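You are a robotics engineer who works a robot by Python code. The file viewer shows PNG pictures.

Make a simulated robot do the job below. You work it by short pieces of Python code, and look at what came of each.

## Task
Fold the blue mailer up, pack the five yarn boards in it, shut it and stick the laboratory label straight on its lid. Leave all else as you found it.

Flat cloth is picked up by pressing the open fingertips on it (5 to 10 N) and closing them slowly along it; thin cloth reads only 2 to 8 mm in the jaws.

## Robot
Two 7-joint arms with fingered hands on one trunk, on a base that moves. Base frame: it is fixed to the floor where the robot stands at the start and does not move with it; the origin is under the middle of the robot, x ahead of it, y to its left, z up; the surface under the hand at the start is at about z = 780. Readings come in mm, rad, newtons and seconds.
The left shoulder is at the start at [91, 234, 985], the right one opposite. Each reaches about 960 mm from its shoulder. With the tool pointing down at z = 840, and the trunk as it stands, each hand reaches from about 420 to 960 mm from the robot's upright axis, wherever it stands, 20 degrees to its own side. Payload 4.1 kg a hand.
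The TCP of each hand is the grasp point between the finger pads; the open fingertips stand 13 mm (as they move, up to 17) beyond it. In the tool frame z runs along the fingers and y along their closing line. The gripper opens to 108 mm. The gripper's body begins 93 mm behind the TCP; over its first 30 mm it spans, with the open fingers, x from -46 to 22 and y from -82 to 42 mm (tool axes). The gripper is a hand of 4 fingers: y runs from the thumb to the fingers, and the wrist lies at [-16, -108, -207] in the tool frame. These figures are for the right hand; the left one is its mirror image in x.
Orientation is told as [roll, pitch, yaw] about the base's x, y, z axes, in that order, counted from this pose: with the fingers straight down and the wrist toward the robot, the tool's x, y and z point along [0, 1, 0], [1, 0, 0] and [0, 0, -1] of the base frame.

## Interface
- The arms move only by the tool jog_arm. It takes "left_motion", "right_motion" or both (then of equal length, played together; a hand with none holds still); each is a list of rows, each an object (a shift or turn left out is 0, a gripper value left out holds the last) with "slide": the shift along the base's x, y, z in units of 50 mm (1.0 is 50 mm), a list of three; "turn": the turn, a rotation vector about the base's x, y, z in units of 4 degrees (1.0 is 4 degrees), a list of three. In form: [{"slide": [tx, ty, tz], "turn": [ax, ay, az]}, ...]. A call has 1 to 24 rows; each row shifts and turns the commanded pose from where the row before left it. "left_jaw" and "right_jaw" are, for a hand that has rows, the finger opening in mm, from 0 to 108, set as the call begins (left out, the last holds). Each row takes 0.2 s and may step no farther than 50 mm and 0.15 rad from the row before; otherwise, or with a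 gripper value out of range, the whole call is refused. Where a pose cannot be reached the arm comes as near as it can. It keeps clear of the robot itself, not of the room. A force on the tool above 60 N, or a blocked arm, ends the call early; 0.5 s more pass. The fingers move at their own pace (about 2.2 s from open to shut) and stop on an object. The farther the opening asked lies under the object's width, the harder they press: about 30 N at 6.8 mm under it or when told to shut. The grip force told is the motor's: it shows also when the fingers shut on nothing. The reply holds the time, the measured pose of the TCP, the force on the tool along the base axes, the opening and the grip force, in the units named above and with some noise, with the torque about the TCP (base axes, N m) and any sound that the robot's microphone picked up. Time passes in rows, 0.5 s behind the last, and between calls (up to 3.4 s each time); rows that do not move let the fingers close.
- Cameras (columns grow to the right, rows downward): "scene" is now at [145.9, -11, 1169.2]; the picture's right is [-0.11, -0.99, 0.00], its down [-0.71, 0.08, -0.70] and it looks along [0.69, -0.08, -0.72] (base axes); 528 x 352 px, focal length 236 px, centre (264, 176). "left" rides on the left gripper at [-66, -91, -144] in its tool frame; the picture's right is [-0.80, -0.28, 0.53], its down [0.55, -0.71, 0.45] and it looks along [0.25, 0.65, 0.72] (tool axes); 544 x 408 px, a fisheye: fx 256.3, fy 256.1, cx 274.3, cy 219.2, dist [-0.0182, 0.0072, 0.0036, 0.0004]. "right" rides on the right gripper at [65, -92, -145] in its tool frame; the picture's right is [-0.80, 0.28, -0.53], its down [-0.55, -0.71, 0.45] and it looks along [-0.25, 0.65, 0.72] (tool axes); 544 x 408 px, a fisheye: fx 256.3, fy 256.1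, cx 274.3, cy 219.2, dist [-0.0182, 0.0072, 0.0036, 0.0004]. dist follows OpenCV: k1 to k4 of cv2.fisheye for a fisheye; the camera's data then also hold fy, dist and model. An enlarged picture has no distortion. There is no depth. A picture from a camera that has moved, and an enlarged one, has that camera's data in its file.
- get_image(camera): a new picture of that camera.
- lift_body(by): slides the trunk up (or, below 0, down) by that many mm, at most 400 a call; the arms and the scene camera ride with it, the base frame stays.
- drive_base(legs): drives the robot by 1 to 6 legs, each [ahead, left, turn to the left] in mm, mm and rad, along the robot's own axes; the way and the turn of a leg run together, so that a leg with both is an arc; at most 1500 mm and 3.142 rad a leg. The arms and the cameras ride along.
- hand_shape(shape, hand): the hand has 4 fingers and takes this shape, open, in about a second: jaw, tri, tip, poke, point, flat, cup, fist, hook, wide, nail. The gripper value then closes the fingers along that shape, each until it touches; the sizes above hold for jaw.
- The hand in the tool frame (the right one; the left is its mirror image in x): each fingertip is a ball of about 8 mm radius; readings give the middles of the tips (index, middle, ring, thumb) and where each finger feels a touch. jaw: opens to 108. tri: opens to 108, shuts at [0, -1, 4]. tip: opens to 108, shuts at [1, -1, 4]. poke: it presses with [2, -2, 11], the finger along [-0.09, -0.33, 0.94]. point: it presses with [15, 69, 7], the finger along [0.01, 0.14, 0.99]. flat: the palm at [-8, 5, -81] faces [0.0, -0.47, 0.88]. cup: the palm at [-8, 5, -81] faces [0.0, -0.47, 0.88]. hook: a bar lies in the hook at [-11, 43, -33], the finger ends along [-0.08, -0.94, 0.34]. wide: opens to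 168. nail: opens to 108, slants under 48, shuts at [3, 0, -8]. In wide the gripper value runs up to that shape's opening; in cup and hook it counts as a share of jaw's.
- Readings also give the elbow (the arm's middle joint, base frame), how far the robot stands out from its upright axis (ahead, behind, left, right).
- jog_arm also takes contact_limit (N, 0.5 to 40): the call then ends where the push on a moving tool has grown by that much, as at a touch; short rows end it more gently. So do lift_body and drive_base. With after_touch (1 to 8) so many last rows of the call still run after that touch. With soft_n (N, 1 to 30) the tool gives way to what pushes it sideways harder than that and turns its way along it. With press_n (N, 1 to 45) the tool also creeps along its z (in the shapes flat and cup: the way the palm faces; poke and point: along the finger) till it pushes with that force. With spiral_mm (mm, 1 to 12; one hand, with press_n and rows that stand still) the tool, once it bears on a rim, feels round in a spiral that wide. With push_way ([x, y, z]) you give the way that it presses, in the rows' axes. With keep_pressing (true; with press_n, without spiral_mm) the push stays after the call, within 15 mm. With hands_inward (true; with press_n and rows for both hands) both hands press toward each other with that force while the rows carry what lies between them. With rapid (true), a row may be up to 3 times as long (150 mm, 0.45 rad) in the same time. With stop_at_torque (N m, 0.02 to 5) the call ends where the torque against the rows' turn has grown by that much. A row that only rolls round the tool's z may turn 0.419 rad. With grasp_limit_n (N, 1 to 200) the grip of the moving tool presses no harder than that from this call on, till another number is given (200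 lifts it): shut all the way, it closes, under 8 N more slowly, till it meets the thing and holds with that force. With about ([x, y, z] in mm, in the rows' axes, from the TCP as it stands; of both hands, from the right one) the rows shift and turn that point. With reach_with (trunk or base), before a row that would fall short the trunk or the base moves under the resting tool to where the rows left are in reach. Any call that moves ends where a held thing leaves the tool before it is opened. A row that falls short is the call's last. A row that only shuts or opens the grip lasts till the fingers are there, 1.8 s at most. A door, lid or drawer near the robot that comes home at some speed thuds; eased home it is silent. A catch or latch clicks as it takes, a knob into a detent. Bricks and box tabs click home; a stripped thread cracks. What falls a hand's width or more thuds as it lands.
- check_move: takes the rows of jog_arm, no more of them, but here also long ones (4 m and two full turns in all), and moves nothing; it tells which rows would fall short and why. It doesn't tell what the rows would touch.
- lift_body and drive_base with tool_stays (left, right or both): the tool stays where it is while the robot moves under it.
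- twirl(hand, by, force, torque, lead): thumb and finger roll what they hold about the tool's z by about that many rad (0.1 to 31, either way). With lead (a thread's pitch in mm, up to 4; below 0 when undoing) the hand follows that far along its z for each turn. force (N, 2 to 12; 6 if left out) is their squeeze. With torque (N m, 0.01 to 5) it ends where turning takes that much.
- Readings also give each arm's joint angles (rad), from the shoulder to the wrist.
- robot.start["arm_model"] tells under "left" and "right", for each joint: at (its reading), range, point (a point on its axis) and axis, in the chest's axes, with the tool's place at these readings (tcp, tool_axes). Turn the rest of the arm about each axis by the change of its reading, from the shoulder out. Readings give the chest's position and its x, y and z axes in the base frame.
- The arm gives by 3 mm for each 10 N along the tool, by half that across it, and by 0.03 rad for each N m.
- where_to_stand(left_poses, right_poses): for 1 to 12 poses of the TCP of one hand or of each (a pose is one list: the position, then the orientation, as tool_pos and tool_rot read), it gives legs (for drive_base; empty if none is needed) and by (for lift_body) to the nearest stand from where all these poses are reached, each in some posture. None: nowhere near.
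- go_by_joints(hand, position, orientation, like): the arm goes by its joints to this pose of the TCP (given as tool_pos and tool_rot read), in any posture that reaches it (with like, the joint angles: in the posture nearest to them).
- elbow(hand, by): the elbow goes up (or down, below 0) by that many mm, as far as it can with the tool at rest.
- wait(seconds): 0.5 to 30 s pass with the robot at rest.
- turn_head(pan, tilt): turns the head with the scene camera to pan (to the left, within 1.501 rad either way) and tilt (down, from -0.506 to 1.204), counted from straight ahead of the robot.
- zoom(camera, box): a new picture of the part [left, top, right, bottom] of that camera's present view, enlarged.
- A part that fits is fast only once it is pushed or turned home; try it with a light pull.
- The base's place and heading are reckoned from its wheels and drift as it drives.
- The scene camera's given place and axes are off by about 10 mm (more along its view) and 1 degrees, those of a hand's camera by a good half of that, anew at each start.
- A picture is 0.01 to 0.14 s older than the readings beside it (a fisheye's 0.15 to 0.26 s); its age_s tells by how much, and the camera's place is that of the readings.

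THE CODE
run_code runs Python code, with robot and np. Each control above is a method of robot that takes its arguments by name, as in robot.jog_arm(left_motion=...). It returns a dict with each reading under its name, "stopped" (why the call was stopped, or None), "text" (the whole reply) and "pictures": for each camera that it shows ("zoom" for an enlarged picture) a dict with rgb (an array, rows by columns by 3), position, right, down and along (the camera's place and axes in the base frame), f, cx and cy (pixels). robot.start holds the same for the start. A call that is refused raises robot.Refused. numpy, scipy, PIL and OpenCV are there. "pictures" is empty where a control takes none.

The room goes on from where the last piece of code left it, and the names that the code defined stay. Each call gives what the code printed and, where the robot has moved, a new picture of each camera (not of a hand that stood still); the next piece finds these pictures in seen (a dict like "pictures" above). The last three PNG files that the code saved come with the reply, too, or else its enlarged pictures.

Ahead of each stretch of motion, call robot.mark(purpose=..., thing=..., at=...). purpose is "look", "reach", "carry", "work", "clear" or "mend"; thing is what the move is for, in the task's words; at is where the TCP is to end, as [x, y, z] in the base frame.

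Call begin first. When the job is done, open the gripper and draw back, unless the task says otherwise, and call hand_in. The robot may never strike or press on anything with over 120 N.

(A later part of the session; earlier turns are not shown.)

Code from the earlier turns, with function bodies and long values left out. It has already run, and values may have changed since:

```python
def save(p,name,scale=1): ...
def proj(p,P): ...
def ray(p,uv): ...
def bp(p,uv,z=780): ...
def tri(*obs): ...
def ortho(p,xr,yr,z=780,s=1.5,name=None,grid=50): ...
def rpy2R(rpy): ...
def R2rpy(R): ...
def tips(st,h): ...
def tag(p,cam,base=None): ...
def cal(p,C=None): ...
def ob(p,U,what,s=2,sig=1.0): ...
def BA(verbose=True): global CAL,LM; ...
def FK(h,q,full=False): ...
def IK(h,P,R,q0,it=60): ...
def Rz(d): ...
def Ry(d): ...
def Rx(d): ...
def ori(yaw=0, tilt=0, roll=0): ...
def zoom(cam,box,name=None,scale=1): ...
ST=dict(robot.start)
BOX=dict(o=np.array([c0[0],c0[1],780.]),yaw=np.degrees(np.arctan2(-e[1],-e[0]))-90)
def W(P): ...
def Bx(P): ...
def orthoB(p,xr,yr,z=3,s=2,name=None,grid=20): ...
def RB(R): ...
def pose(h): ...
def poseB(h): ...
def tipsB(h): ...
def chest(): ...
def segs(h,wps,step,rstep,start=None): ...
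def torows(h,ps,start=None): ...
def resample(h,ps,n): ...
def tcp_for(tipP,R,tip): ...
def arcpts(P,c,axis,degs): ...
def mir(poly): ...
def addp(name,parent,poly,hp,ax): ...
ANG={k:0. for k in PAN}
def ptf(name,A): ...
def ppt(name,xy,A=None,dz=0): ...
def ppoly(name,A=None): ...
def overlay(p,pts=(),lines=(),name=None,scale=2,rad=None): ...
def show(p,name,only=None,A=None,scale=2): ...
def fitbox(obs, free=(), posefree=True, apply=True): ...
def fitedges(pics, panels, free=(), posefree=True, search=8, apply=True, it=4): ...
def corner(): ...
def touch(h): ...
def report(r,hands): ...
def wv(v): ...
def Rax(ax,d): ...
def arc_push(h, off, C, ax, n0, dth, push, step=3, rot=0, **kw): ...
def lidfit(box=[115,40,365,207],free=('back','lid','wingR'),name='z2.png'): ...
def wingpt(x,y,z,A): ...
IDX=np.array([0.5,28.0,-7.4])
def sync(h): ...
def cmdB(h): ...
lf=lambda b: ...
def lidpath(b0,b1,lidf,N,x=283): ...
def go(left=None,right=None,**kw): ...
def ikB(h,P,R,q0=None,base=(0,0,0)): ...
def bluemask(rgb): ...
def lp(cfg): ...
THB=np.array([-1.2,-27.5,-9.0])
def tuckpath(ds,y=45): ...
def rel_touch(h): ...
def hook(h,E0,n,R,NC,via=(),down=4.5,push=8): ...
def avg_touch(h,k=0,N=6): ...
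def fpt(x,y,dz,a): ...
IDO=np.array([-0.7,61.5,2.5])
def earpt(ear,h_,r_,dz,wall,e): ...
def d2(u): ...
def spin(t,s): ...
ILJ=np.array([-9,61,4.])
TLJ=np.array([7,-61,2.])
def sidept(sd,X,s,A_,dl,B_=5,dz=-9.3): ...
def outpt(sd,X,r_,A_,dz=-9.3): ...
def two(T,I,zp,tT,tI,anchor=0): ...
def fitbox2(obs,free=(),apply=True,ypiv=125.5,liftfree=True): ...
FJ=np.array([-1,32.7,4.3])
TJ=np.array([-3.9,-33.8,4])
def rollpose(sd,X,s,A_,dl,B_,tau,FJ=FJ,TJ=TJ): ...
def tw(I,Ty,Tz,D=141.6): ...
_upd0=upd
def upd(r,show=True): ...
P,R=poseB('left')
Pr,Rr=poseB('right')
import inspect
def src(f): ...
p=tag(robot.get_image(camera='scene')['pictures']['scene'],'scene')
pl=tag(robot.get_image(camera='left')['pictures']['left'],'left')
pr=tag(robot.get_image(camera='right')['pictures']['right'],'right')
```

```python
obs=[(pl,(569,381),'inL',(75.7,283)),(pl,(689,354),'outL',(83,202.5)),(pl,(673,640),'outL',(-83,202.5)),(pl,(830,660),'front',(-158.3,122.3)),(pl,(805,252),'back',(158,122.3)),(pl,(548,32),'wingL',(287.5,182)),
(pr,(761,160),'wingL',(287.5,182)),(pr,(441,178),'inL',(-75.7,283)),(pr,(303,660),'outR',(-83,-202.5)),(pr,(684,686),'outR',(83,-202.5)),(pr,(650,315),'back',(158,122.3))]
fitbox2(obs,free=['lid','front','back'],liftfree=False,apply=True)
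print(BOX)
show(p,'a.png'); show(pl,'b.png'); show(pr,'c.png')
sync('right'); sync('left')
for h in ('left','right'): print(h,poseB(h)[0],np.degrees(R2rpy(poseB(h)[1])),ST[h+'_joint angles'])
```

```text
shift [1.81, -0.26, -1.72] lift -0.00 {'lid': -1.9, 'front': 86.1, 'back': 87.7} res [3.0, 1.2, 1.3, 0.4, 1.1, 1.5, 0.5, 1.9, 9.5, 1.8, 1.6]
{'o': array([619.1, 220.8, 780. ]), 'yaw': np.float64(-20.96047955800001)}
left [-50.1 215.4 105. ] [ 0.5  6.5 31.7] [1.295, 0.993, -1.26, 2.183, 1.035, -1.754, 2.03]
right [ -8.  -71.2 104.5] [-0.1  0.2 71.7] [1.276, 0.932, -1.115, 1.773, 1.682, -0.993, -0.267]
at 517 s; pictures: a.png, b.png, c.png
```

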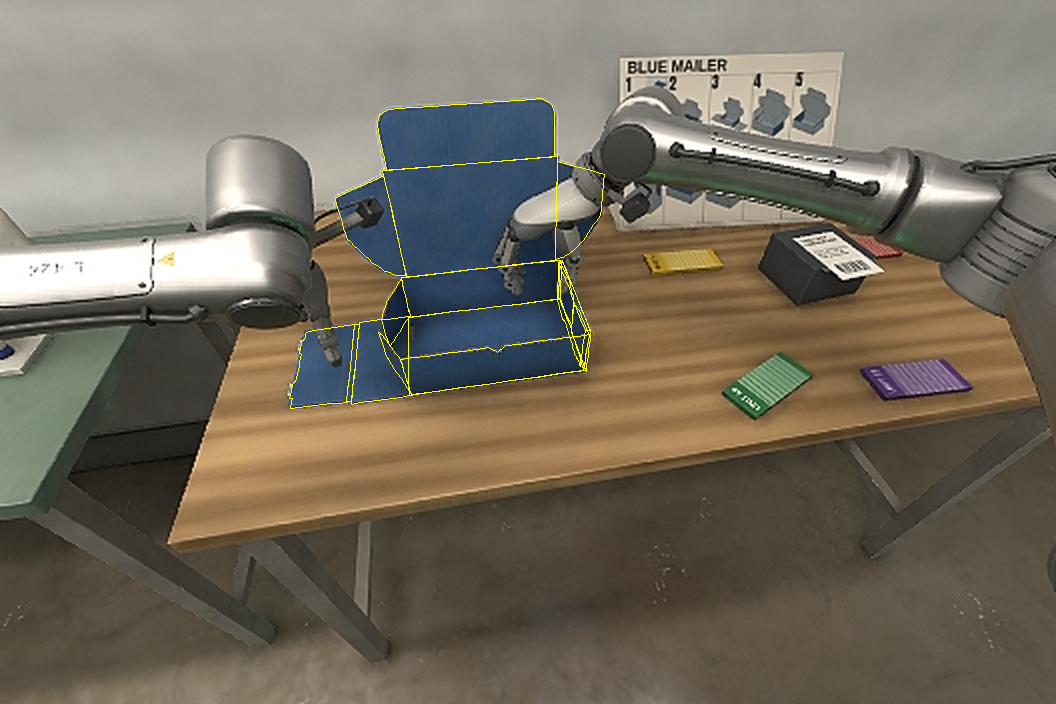

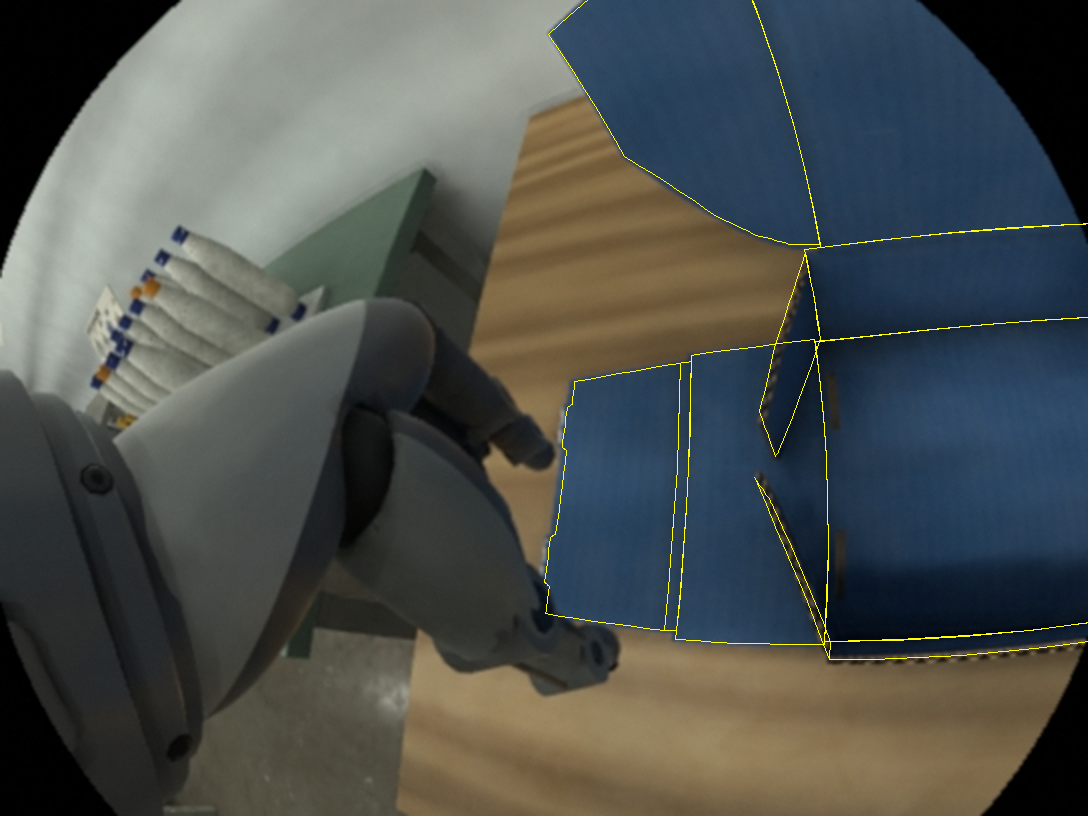

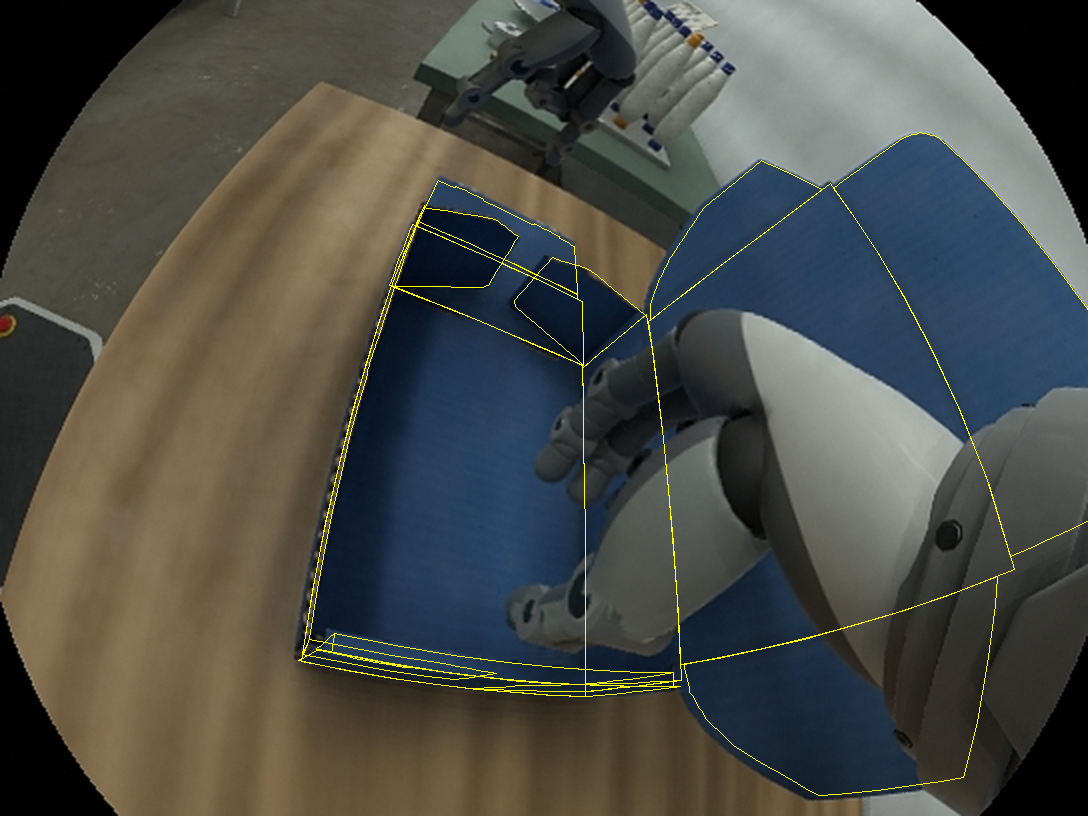

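```python
NC_L=np.array([-4.4,25.8,0.5]); RS=ori(45,-10,0); E0=np.array([0,283.5,0.8]); nL=np.array([0,1.,0])
Ph=tcp_for(E0+8*nL+[0,0,9],RS,NC_L); print(Ph)
print(ikB('left',Ph,RS))
C_=np.array([0,206,2.3])
for th,rot in ((16,6),(48,18),(83,30)):
    R=Rax([1,0,0],rot)@RS; P=C_+Rax([1,0,0],th)@(E0-C_)-R@NC_L
    print(th,P.round(),ikB('left',P,R), 'thumb',(P+R@(np.array(THB)*[-1,1,1])).round())
print(ikB('right',np.array([-8,-38,11.]),ori(52,0)))
print(THB,IDX,IDO,FJ,TJ,ILJ,TLJ)
```

```text
[-21.  276.7  14.8]
(array([ 1.2,  1. , -1.5,  2. ,  1. , -1.5,  2.2]), 'err 0/0 margin 0.46(j6) elbow [-255.  526.  308.] wrist [-82. 238. 237.]')
16 [-21. 266.  26.] (array([ 1.4,  1. , -1.6,  2. ,  1. , -1.6,  2.2]), 'err 0/0 margin 0.40(j6) elbow [-235.  498.  333.] wrist [-82. 204. 243.]') thumb [-40. 247.  37.]
48 [-21. 243.  59.] (array([ 1.6,  0.8, -1.8,  2. ,  1.2, -1.7,  2.3]), 'err 0/0 margin 0.33(j6) elbow [-205.  427.  398.] wrist [-82. 138. 259.]') thumb [-40. 223.  67.]
83 [-21. 202.  76.] (array([ 1.8,  0.6, -2. ,  1.8,  1.4, -1.7,  2.3]), 'err 0/0 margin 0.30(j6) elbow [-191.  320.  442.] wrist [-82.  57. 249.]') thumb [-40. 180.  79.]
(array([ 1.1,  0.8, -1.2,  1.8,  1.1, -0.8,  0.3]), 'err 0/0 margin 0.68(j4) elbow [-282. -395.  245.] wrist [ -62. -133.  218.]')
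[ -1.2 -27.5  -9. ] [ 0.5 28.  -7.4] [-0.7 61.5  2.5] [-1.  32.7  4.3] [ -3.9 -33.8   4. ] [-9. 61.  4.] [  7. -61.   2.]
at 517 s; pictures: none, as the robot has not moved
```

```python
robot.mark(purpose='reach',thing='blue mailer: floor and left side panel',at=W(Ph).tolist())
RH=ori(52,0)
r=go(left=[(np.array([-30,262,60.]),ori(42,-9)),(Ph+[0,2,8],RS,20)],right=[(np.array([-8,-42,92.]),ori(58,0),20),(np.array([-8,-38,22.]),RH,20)],left_jaw=40,right_jaw=108,step=20)
print(tipsB('right').round(),tipsB('left').round())
```

```text
t=519.0 
  left P [-19.3 279.6  23. ] rpy [ 0.1 10.  45.3] F [-0.33, 0.3, 0.6] w 39.5 g 0.1 lag [-1.7 -0.9 -0.2] touch None
  right P [ -8.8 -38.2  22.9] rpy [ 0.1  0.3 52. ] F [0.07, 0.67, -0.1] w 104.0 g 0.1 lag [ 0.8  0.2 -0.9] touch None
[[ 22.  15.  18.]
 [ 36.   5.  19.]
 [ 51.  -6.  22.]
 [-41. -91.  21.]] [[  2. 300.  26.]
 [-22. 289.  74.]
 [-37. 300.  83.]
 [-39. 262.  37.]]
at 519 s; pictures: scene, right, left
```

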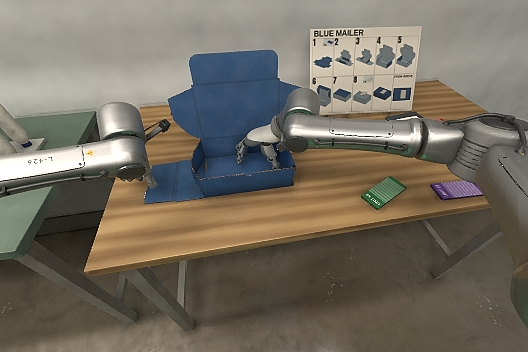

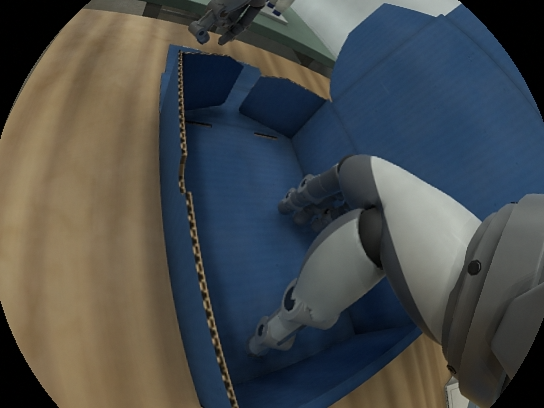

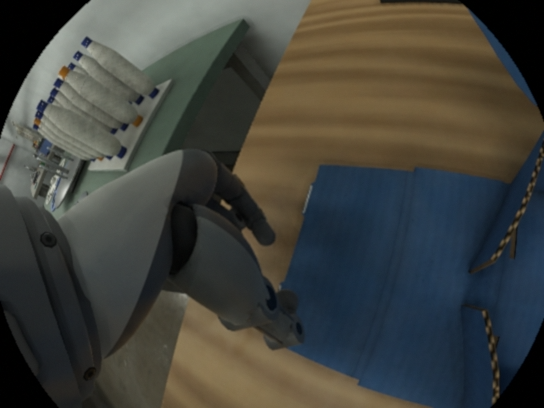

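```python
robot.mark(purpose='work',thing='blue mailer: hold the floor down',at=W([-8,-38,12]).tolist())
r=go(right=[(np.array([-8,-38,15.]),RH,4)],hold=6,press_n=33,push_way=[0,0,-1],keep_pressing=True)
robot.mark(purpose='work',thing='blue mailer: left side panel',at=W(Ph+[0,-8,-9]).tolist())
r=hook('left',E0,nL,RS,NC_L,down=4.5,push=9)
print(poseB('left')[0]+poseB('left')[1]@NC_L)
```

```text
t=521.1 
  left F [-0.1 -0.1 -0.1]
  right P [ -8.7 -35.3  13.1] rpy [-0.9 -2.1 52.2] F [-4.4, -2.75, 30.42] w 103.0 g 0.0 lag [ 0.8  0.5 -9.1] touch [None, [36.1, 8.7, 2.5], None, [-42.2, -91.2, 3.3]]
t=524.5 stopped in row 7 (left hand): the force on the tool changed by as much as was asked; the commanded pose now lies on the row's line, as far along as the tool got
  left P [-20.4 277.1   6.6] rpy [-0.1  9.9 45.3] F [2.02, 0.88, 1.5] w 39.8 g 0.2 lag [-0.3 -0.2 -0.5] touch [[0.9, 292.3, 1.0], None, None, None]
  right F [-5.  -5.2 31.6]
[[-4.4, 26.3, 1.1], None, None, None] [ 0.4 -4.8 -8.1]
t=526.5 
  left P [-20.4 271.2   5.6] rpy [-0.3  9.9 45. ] F [-0.83, 3.42, 5.9] w 39.5 g 0.1 lag [ 0.  -0.6 -1.8] touch [[0.7, 286.8, 1.4], None, None, None]
  right F [-3.6 -3.8 31.3]
[[-3.9, 26.3, -0.3], None, None, None] [ 0.2 -4.3 -6.7]
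t=529.2 
  left P [-21.1 267.8   6.9] rpy [ 0.2  9.8 45.1] F [-2.14, 8.89, 7.28] w 40.3 g 0.0 lag [ 0.2 -1.5 -2.3] touch [[0.8, 284.0, 2.1], None, None, None]
  right F [-1.9 -4.  32. ]
[[-4.1, 27.3, 0.1], None, None, None] [ 1.  -3.8 -7.3]
[ -0.1 282.7   2. ]
at 529 s; pictures: scene, right, left
```

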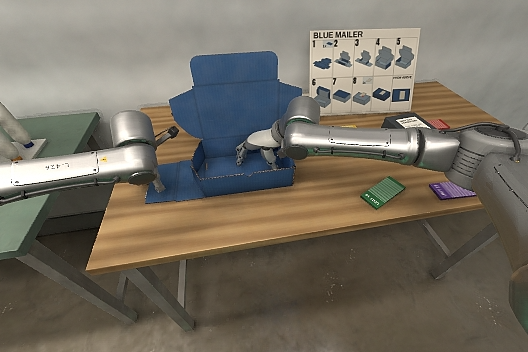

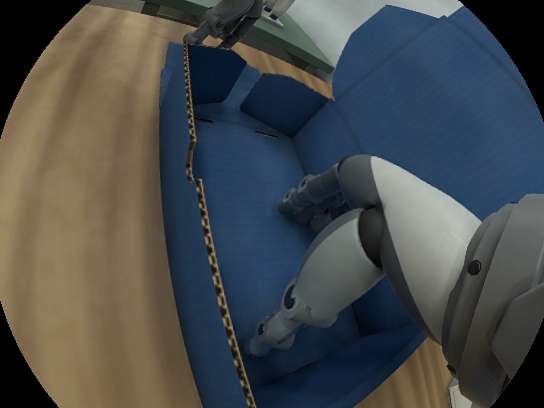

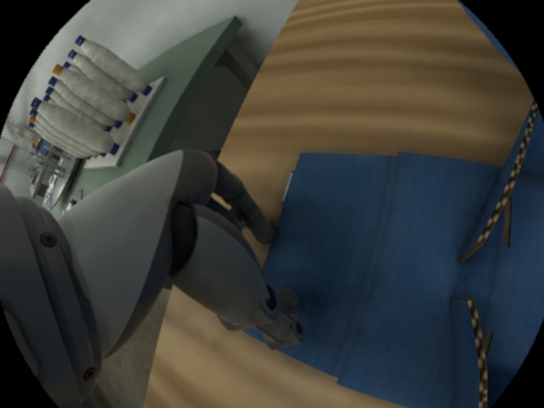

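```python
robot.mark(purpose='work',thing='blue mailer: fold the left inner wall up',at=W([-21,243,59]).tolist())
f=arc_push('left',NC_L,C_,(1,0,0),nL,16,10,step=3,rot=6)
if f>5:
    f=arc_push('left',NC_L,C_,(1,0,0),nL,16,10,step=3,rot=6)
```

```text
t=531.4 
  left P [-20.6 264.5  25.4] rpy [ 4.2  5.9 45.9] F [1.03, 9.6, 1.3] w 40.1 g 0.0 lag [-0.2 -1.4 -0.4] touch [[-0.2, 281.1, 23.4], None, None, None]
  right F [-1.3 -2.8 32.6]
   angle 14.9 radius 76.4 (was 76.7) Fr 9.62 Ft -1.21
t=533.5 
  left P [-20.5 257.1  44.2] rpy [ 8.8  1.6 46.2] F [0.68, 8.29, 3.1] w 39.0 g 0.1 lag [-0.1 -1.2 -0.8] touch [[-0.5, 272.1, 44.0], None, None, None]
  right F [-0.6 -2.9 32.1]
   angle 30.9 radius 77.8 (was 76.4) Fr 8.71 Ft -1.60
at 533 s; pictures: scene, left
```

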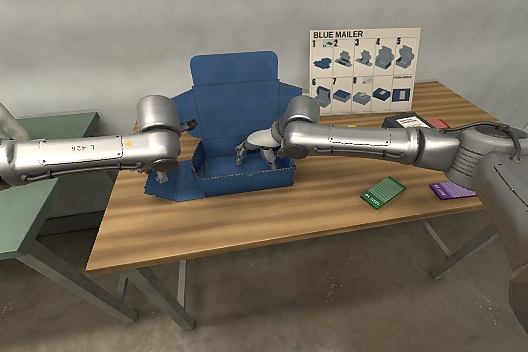

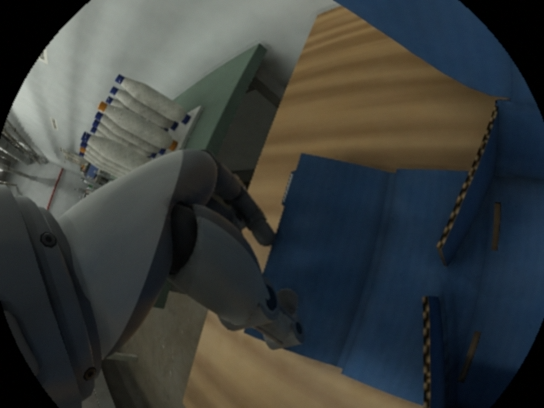

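```python
pl=tag(robot.get_image(camera='left')['pictures']['left'],'left')
z=zoom('left',[300,140,440,260],'a.png',2)
A=dict(ANG); A['inL']=32
show(z,'b.png',only=['outL','spineL','inL'],A=A)
```

```text
at 533 s; pictures: a.png, b.png
```

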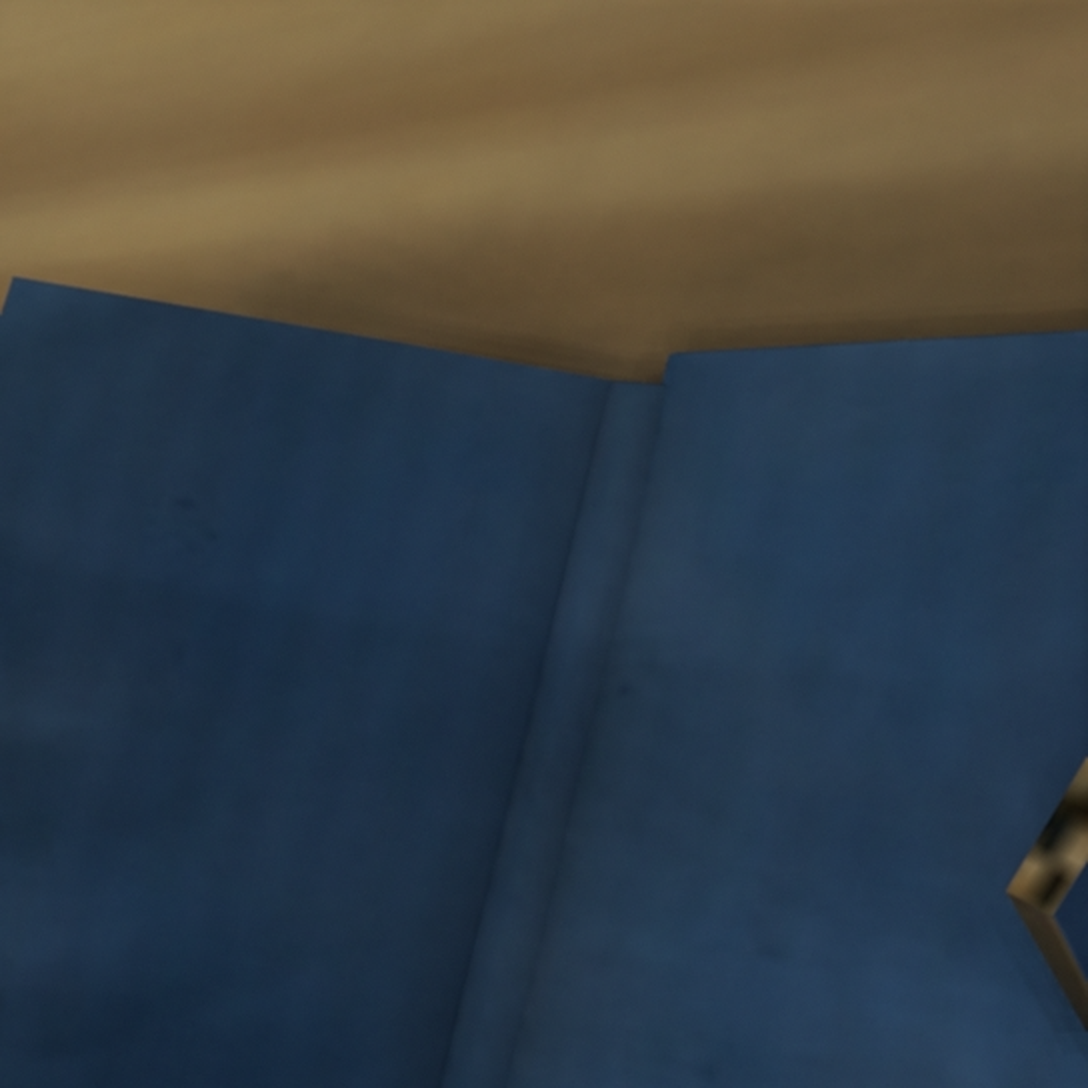

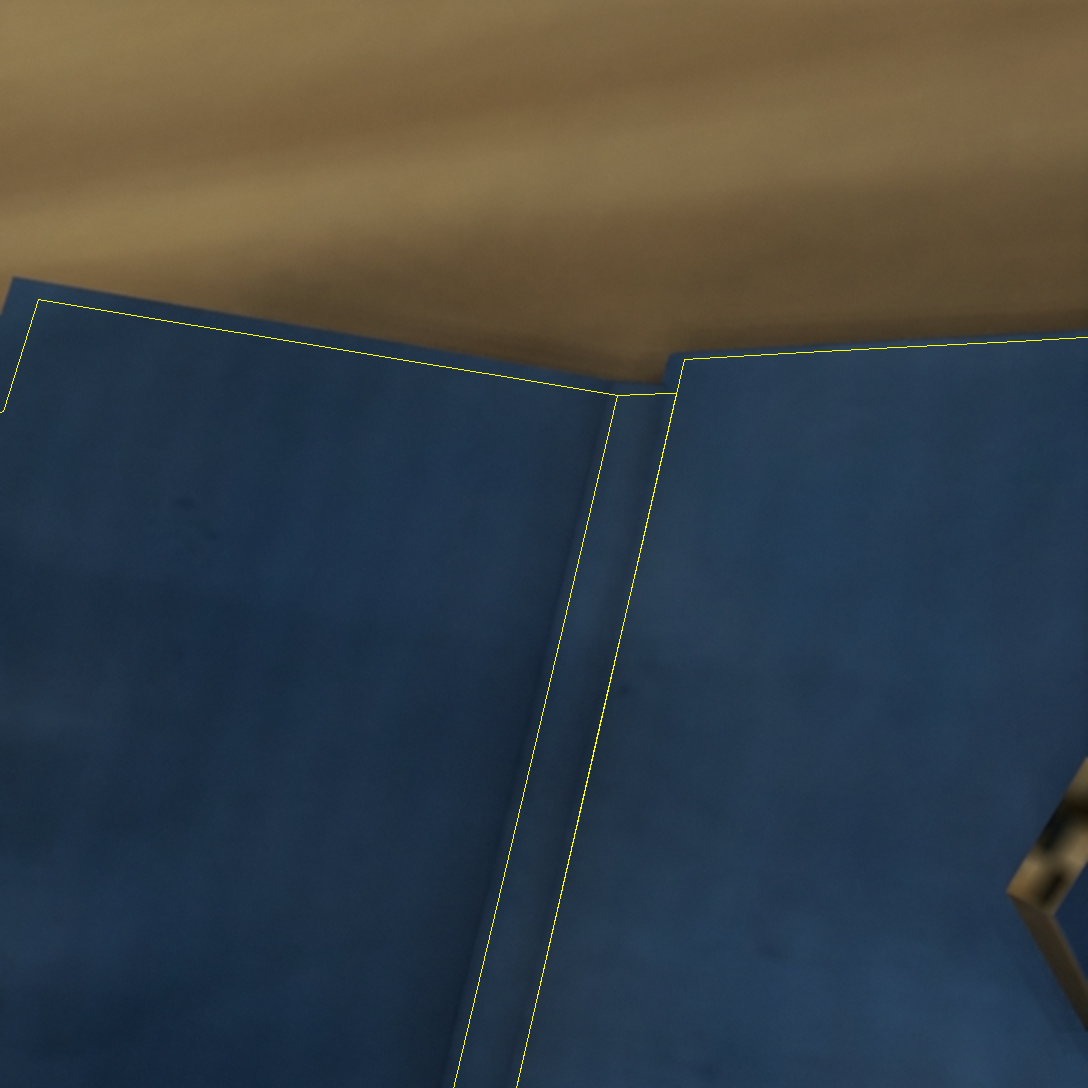

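```python
robot.mark(purpose='work',thing='blue mailer: fold the left inner wall up',at=W([-21,202,76]).tolist())
C_=np.array([0,207.5,2.3])
for d in (17,18,18):
    f=arc_push('left',NC_L,C_,(1,0,0),nL,d,10,step=3.5,rot=6)
    if f<4: break
```

```text
t=535.4 
  left P [-21.2 240.1  60.1] rpy [12.7 -2.6 45.8] F [-0.58, 5.99, 4.2] w 39.0 g 0.1 lag [ 0.  -0.8 -1.1] touch [[-1.8, 254.1, 61.7], None, None, None]
  right F [-0.4 -0.9 32.4]
   angle 50.1 radius 75.0 (was 76.5) Fr 7.06 Ft -1.90
t=537.2 
  left P [-20.  217.4  69.3] rpy [16.8 -7.  45.7] F [0.6, 4.3, 5.6] w 39.2 g 0.1 lag [-0.2 -0.5 -1.4] touch [[0.7, 232.3, 72.1], None, None, None]
  right F [ 0.5 -0.2 32.8]
   angle 69.6 radius 73.0 (was 75.0) Fr 6.75 Ft -2.07
t=539.1 
  left P [-20.5 194.2  70.8] rpy [ 21.  -11.6  44.9] F [-0.11, 1.13, 6.8] w 39.4 g 0.1 lag [-0.1  0.2 -1.8] touch [[0.5, 208.0, 76.3], None, None, None]
  right F [-0.4  0.1 33.2]
   angle 88.4 radius 71.7 (was 73.0) Fr 6.83 Ft -0.95
at 539 s; pictures: scene, left
```

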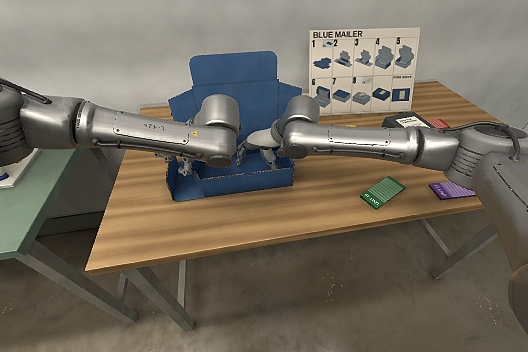

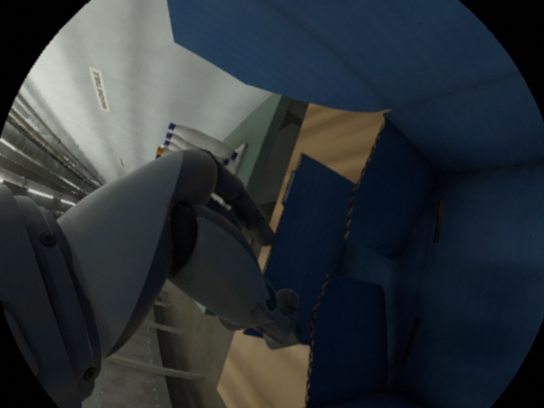

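```python
import linecache
print(sidept.__code__.co_filename, outpt.__code__.co_filename, rollpose.__code__.co_filename)
ks=[k for k in linecache.cache if k.startswith(sidept.__code__.co_filename[:5])]
print(len(ks),ks[-5:])
```

```text
code103 code105 code116
75 ['code159', 'code160', 'code161', 'code162', 'code163']
at 539 s; pictures: none, as the robot has not moved
```

```python
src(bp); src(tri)
IDOL=np.array(IDO)*[-1,1,1]
for b,R in [((-10,294,60),ori(5,-4,-33)),((-10,256,26),ori(0,-4,-38)),((0,210,19),ori(0,-4,-46)),((0,135,66),ori(18,10,-24))]:
    P=tcp_for(b,R,IDOL); print(P.round(),ikB('left',P,R))
for P,R in [((-25,247,88),ori(-45,2,-4)),((-17,250,88),ori(-78,18)),((-15,232,84),ori(-90,42)),((-15,130,80),ori(-90,36)),((-15,123,50),ori(-90,0))]:
    print(P,ikB('left',np.array(P,float),R))
for uv in [(52,337),(25,375),(0,210),(35,512),(145,305)]:
    print(uv,Bx(bp(cal(p),np.array(uv)/2,780)).round())
```

```text
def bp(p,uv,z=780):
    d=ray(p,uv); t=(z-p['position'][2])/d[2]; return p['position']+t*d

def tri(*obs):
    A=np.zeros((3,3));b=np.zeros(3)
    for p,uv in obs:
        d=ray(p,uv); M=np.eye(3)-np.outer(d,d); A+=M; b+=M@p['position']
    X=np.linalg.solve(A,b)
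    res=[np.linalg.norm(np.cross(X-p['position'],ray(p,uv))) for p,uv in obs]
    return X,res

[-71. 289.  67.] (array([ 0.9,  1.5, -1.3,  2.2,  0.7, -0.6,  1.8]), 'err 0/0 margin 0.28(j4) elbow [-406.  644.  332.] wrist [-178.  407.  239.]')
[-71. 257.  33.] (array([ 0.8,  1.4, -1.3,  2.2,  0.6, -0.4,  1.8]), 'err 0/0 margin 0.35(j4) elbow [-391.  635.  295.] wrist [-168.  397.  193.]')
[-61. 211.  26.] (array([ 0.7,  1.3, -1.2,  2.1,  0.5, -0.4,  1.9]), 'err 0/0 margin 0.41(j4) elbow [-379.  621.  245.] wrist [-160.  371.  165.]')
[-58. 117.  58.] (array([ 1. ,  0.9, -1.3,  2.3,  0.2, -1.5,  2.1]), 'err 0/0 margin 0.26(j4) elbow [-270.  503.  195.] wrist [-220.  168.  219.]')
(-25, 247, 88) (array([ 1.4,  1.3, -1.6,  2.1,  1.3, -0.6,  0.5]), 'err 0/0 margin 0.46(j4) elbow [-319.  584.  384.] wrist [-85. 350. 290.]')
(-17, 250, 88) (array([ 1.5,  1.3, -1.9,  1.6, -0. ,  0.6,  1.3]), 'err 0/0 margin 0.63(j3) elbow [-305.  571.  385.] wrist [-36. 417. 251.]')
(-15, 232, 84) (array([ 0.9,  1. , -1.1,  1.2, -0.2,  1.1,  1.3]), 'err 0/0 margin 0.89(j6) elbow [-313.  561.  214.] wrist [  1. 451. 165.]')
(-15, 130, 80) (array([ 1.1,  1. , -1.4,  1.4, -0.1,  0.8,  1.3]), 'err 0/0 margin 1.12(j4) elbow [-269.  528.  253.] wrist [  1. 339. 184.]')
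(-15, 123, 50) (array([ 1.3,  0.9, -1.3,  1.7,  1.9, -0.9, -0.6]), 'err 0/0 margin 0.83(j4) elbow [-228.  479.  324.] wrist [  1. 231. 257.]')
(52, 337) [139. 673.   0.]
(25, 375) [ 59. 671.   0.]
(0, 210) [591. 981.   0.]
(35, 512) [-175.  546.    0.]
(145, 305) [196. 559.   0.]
at 539 s; pictures: none, as the robot has not moved
```

```python
sync('left'); P,R=poseB('left')
Ra=ori(25,-5,-10); Rb=ori(5,-4,-33); Rc=ori(0,-4,-38)
w=[(P+[-2,7,18],R,8),((-42,255,98),Ra,25),(tcp_for((-10,294,60),Rb,IDOL),Rb,25),(tcp_for((-10,272,32),Rc,IDOL),Rc,16),(tcp_for((-10,256,26),Rc,IDOL),Rc,10)]
robot.mark(purpose='reach',thing='left side wall of the mailer',at=W(w[-1][0]).tolist())
r=go(left=w,left_jaw=108)
sync('left'); print(tipsB('left').round(),ST['left_joint angles'],Bx(np.array(ST['left_elbow'])))
ANG['inL']=48; ANG['spineL']=3
pl=tag(robot.get_image(camera='left')['pictures']['left'],'left'); show(pl,'l.png')
```

```text
t=544.0 
  left P [-70.7 256.   32.8] rpy [-37.9   4.1  -0.5] F [-0.37, -0.14, -0.1] w 100.3 g 0.0 lag [-0.5  1.  -0.1] touch [[-14.9, 261.6, 56.5], None, None, None]
  right F [ 0.4 -0.9 32.7]
[[ -12.  254.   26.]
 [ -72.  294.   68.]
 [ -76.  314.   64.]
 [-133.  261.   31.]] [0.979, 1.414, -1.494, 2.15, 0.489, -0.374, 1.943] [-380.5  632.8  316.3]
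at 544 s; pictures: scene, left, l.png
```

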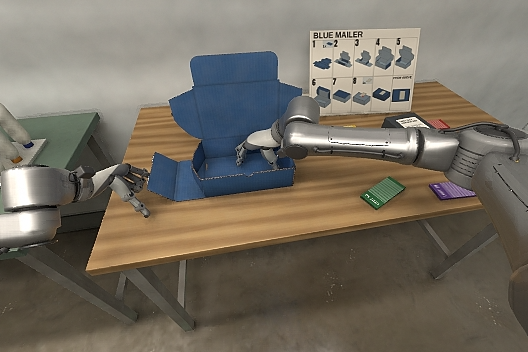

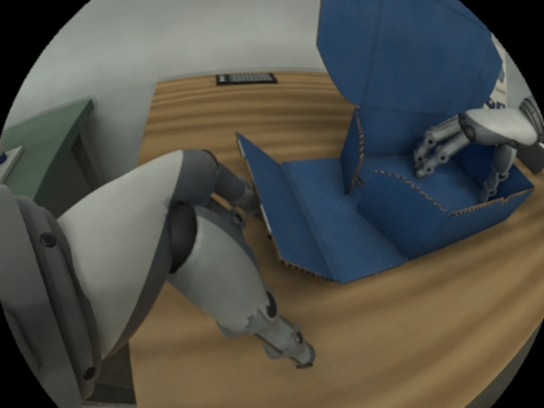

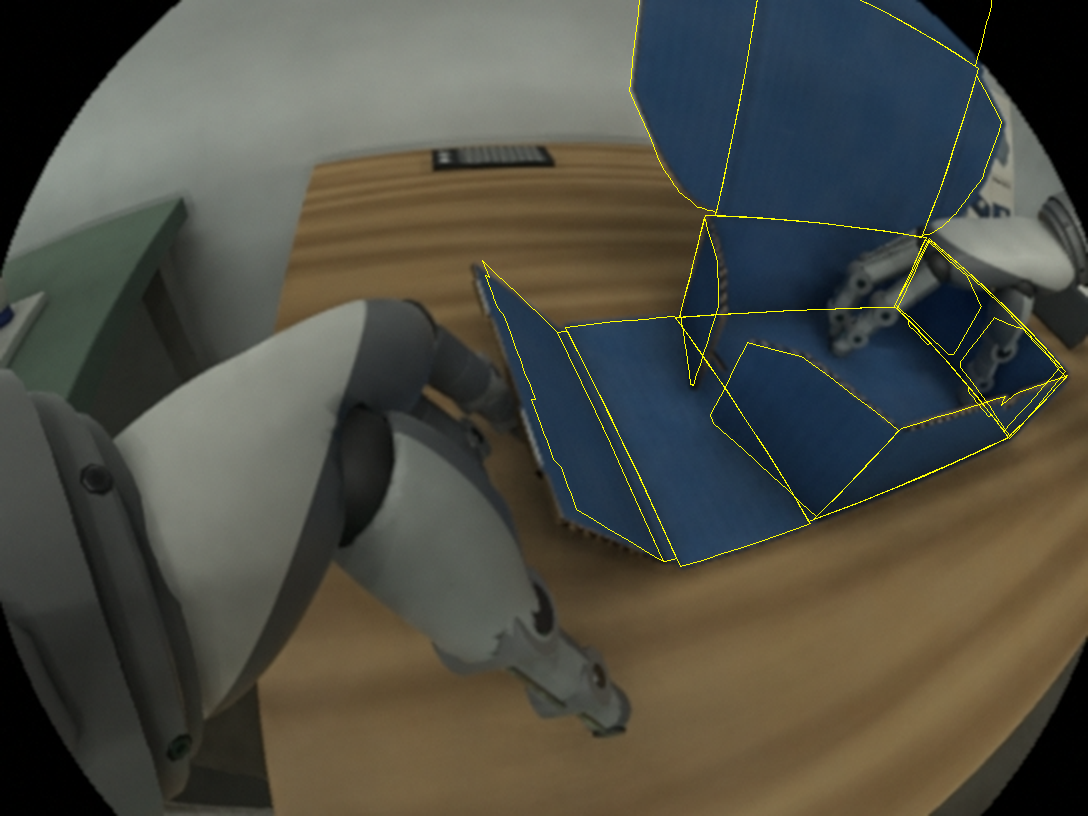

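```python
pl_black=pl
zb1=zoom('left',[200,55,290,100])
w=[]
for A_,dl,s,ro in [(0,54,27,38),(3,63,25,38),(10,70,23,38),(20,73,22,36),(32,73,21,34),(46,72,20,32)]:
    R=ori(0,-4,-ro); b=sidept('L',-10,s,A_,dl); print(b.round(1)); w.append((tcp_for(b,R,IDOL),R,5))
robot.mark(purpose='work',thing='left side wall of the mailer',at=W(w[-1][0]).tolist())
r=go(left=w,contact_limit=9)
print(tipsB('left').round(),ST['left_fingertips'][0])
ANG['outL']=30; ANG['spineL']=5; ANG['inL']=85
pl=tag(robot.get_image(camera='left')['pictures']['left'],'left'); show(pl,'l.png')
```

```text
[-10.  232.7  19.3]
[-10.  227.8  26.3]
[-10.  221.1  38.5]
[-10.  212.2  54. ]
[-10.  199.8  69.9]
[-10.  182.1  85. ]
t=551.4 
  left P [-73.8 184.9  90.3] rpy [-32.2   3.7  -0.1] F [-0.09, 1.36, -0.1] w 100.9 g 0.0 lag [ 2.6 -2.1  1.5] touch [[-9.5, 176.2, 80.0], None, None, None]
  right F [-0.7 -2.3 33.5]
[[ -14.  182.   84.]
 [ -75.  219.  129.]
 [ -80.  240.  127.]
 [-135.  190.   90.]] [-1.4, 59.7, 3.3]
at 552 s; pictures: scene, left, l.png
```

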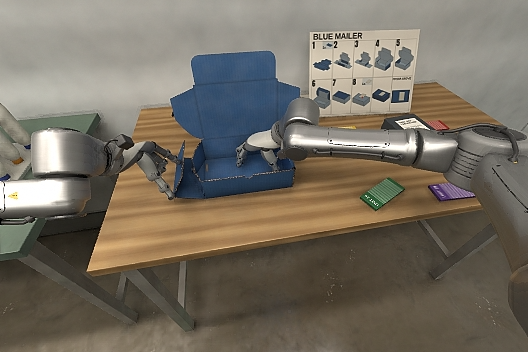

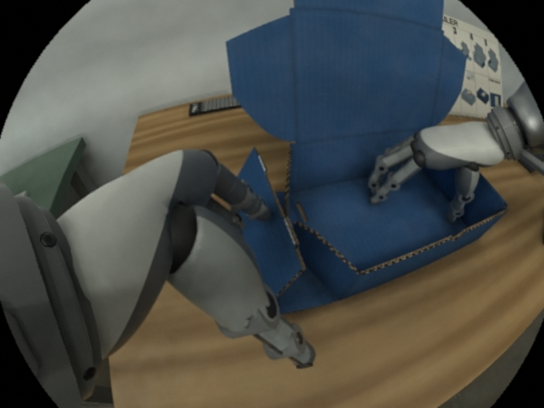

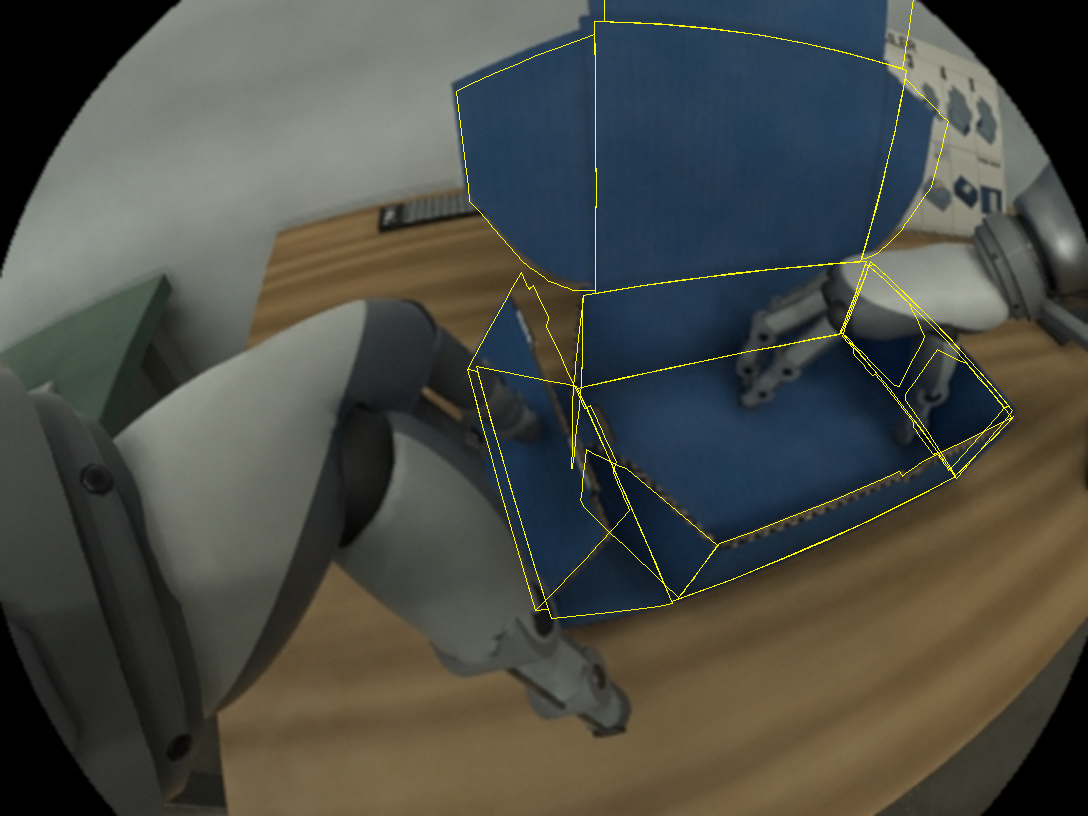

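```python
zs=zoom('scene',[150,125,240,210],'zs.png',2)
zl=zoom('left',[220,130,400,330],'zl.png',2)
print(zs['rgb'].shape,zl['rgb'].shape)
```

```text
(352, 528, 3) (544, 544, 3)
at 554 s; pictures: zs.png, zl.png
```

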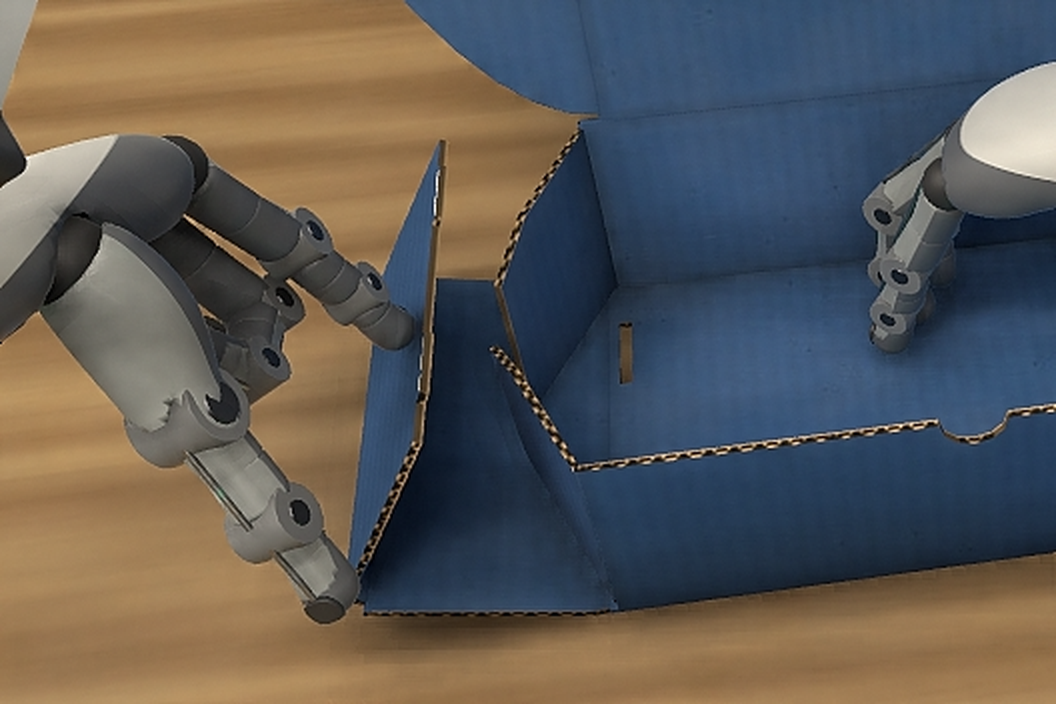

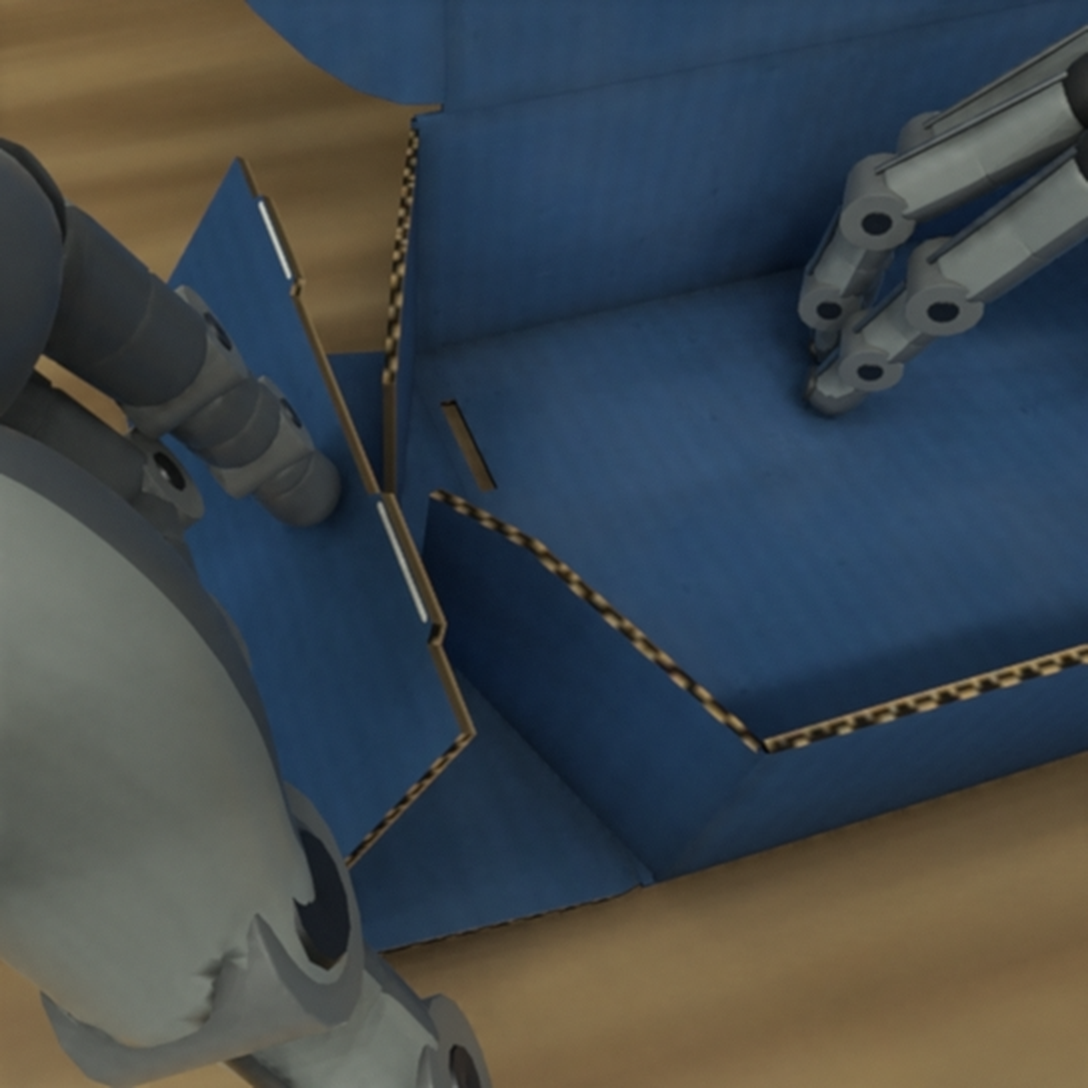

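```python
obs=[(zs,(443,141),'inL',(75.7,283)),(zs,(418,442),'inL',(-75.7,283)),(zs,(364,613),'outL',(-83,202.5)),(zs,(616,610),'outL',(-83,125.5)),(zs,(575,468),'front',(-158.3,122.3)),(zs,(582,121),'back',(158,122.3)),(zs,(358,592),'inL',(-78.5,209.3)),
(zl,(241,157),'inL',(75.7,283)),(zl,(471,736),'inL',(-75.7,283)),(zl,(648,884),'outL',(-83,125.5)),(zl,(763,750),'front',(-158.3,122.3)),(zl,(415,116),'back',(158,122.3)),(zs,(492,348),'fearL',(-140,199)),(zl,(432,494),'fearL',(-140,199)),(zs,(498,284),'bearL',(140,199)),(zl,(389,372),'bearL',(140,199))]
fitbox2(obs,free=['outL','spineL','inL','front','back','fearL','bearL'],liftfree=False,apply=False)
```

```text
shift [0.67, 0.01, -0.01] lift 0.00 {'outL': 11.3, 'spineL': 46.4, 'inL': 61.3, 'front': 84.2, 'back': 83.6, 'fearL': 66.1, 'bearL': 67.4} res [2.0, 2.4, 3.6, 1.1, 2.4, 0.6, 1.8, 1.6, 5.2, 2.2, 0.9, 3.3, 0.6, 3.0, 3.3, 0.9]
at 554 s; pictures: none, as the robot has not moved
```

```python
w=[]
for b,ro in [((-8,208,80),34),((-4,236,62),38),((0,238,35),40),((0,228,11.5),40)]:
    R=ori(0,-4,-ro); w.append((tcp_for(b,R,IDOL),R,16))
robot.mark(purpose='reach',thing='spine of the left side wall',at=W(w[-1][0]).tolist())
r=go(left=w)
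print(tipsB('left').round(1))
zs=zoom('scene',[135,125,225,210],'zs.png',2)
zl=zoom('left',[220,130,400,330],'zl.png',2)
```

```text
t=556.4 
  left P [-62.2 229.6  17. ] rpy [-40.1   3.9  -0.2] F [-0.09, -0.04, 0.2] w 100.8 g 0.1 lag [ 1.1 -0.5  1.1] touch None
  right F [-1.4 -0.4 33.1]
[[  -1.5  227.1   10.5]
 [ -63.5  269.    50.5]
 [ -68.5  288.9   45.6]
 [-123.6  233.9   16.2]]
at 557 s; pictures: scene, left, zs.png, zl.png
```

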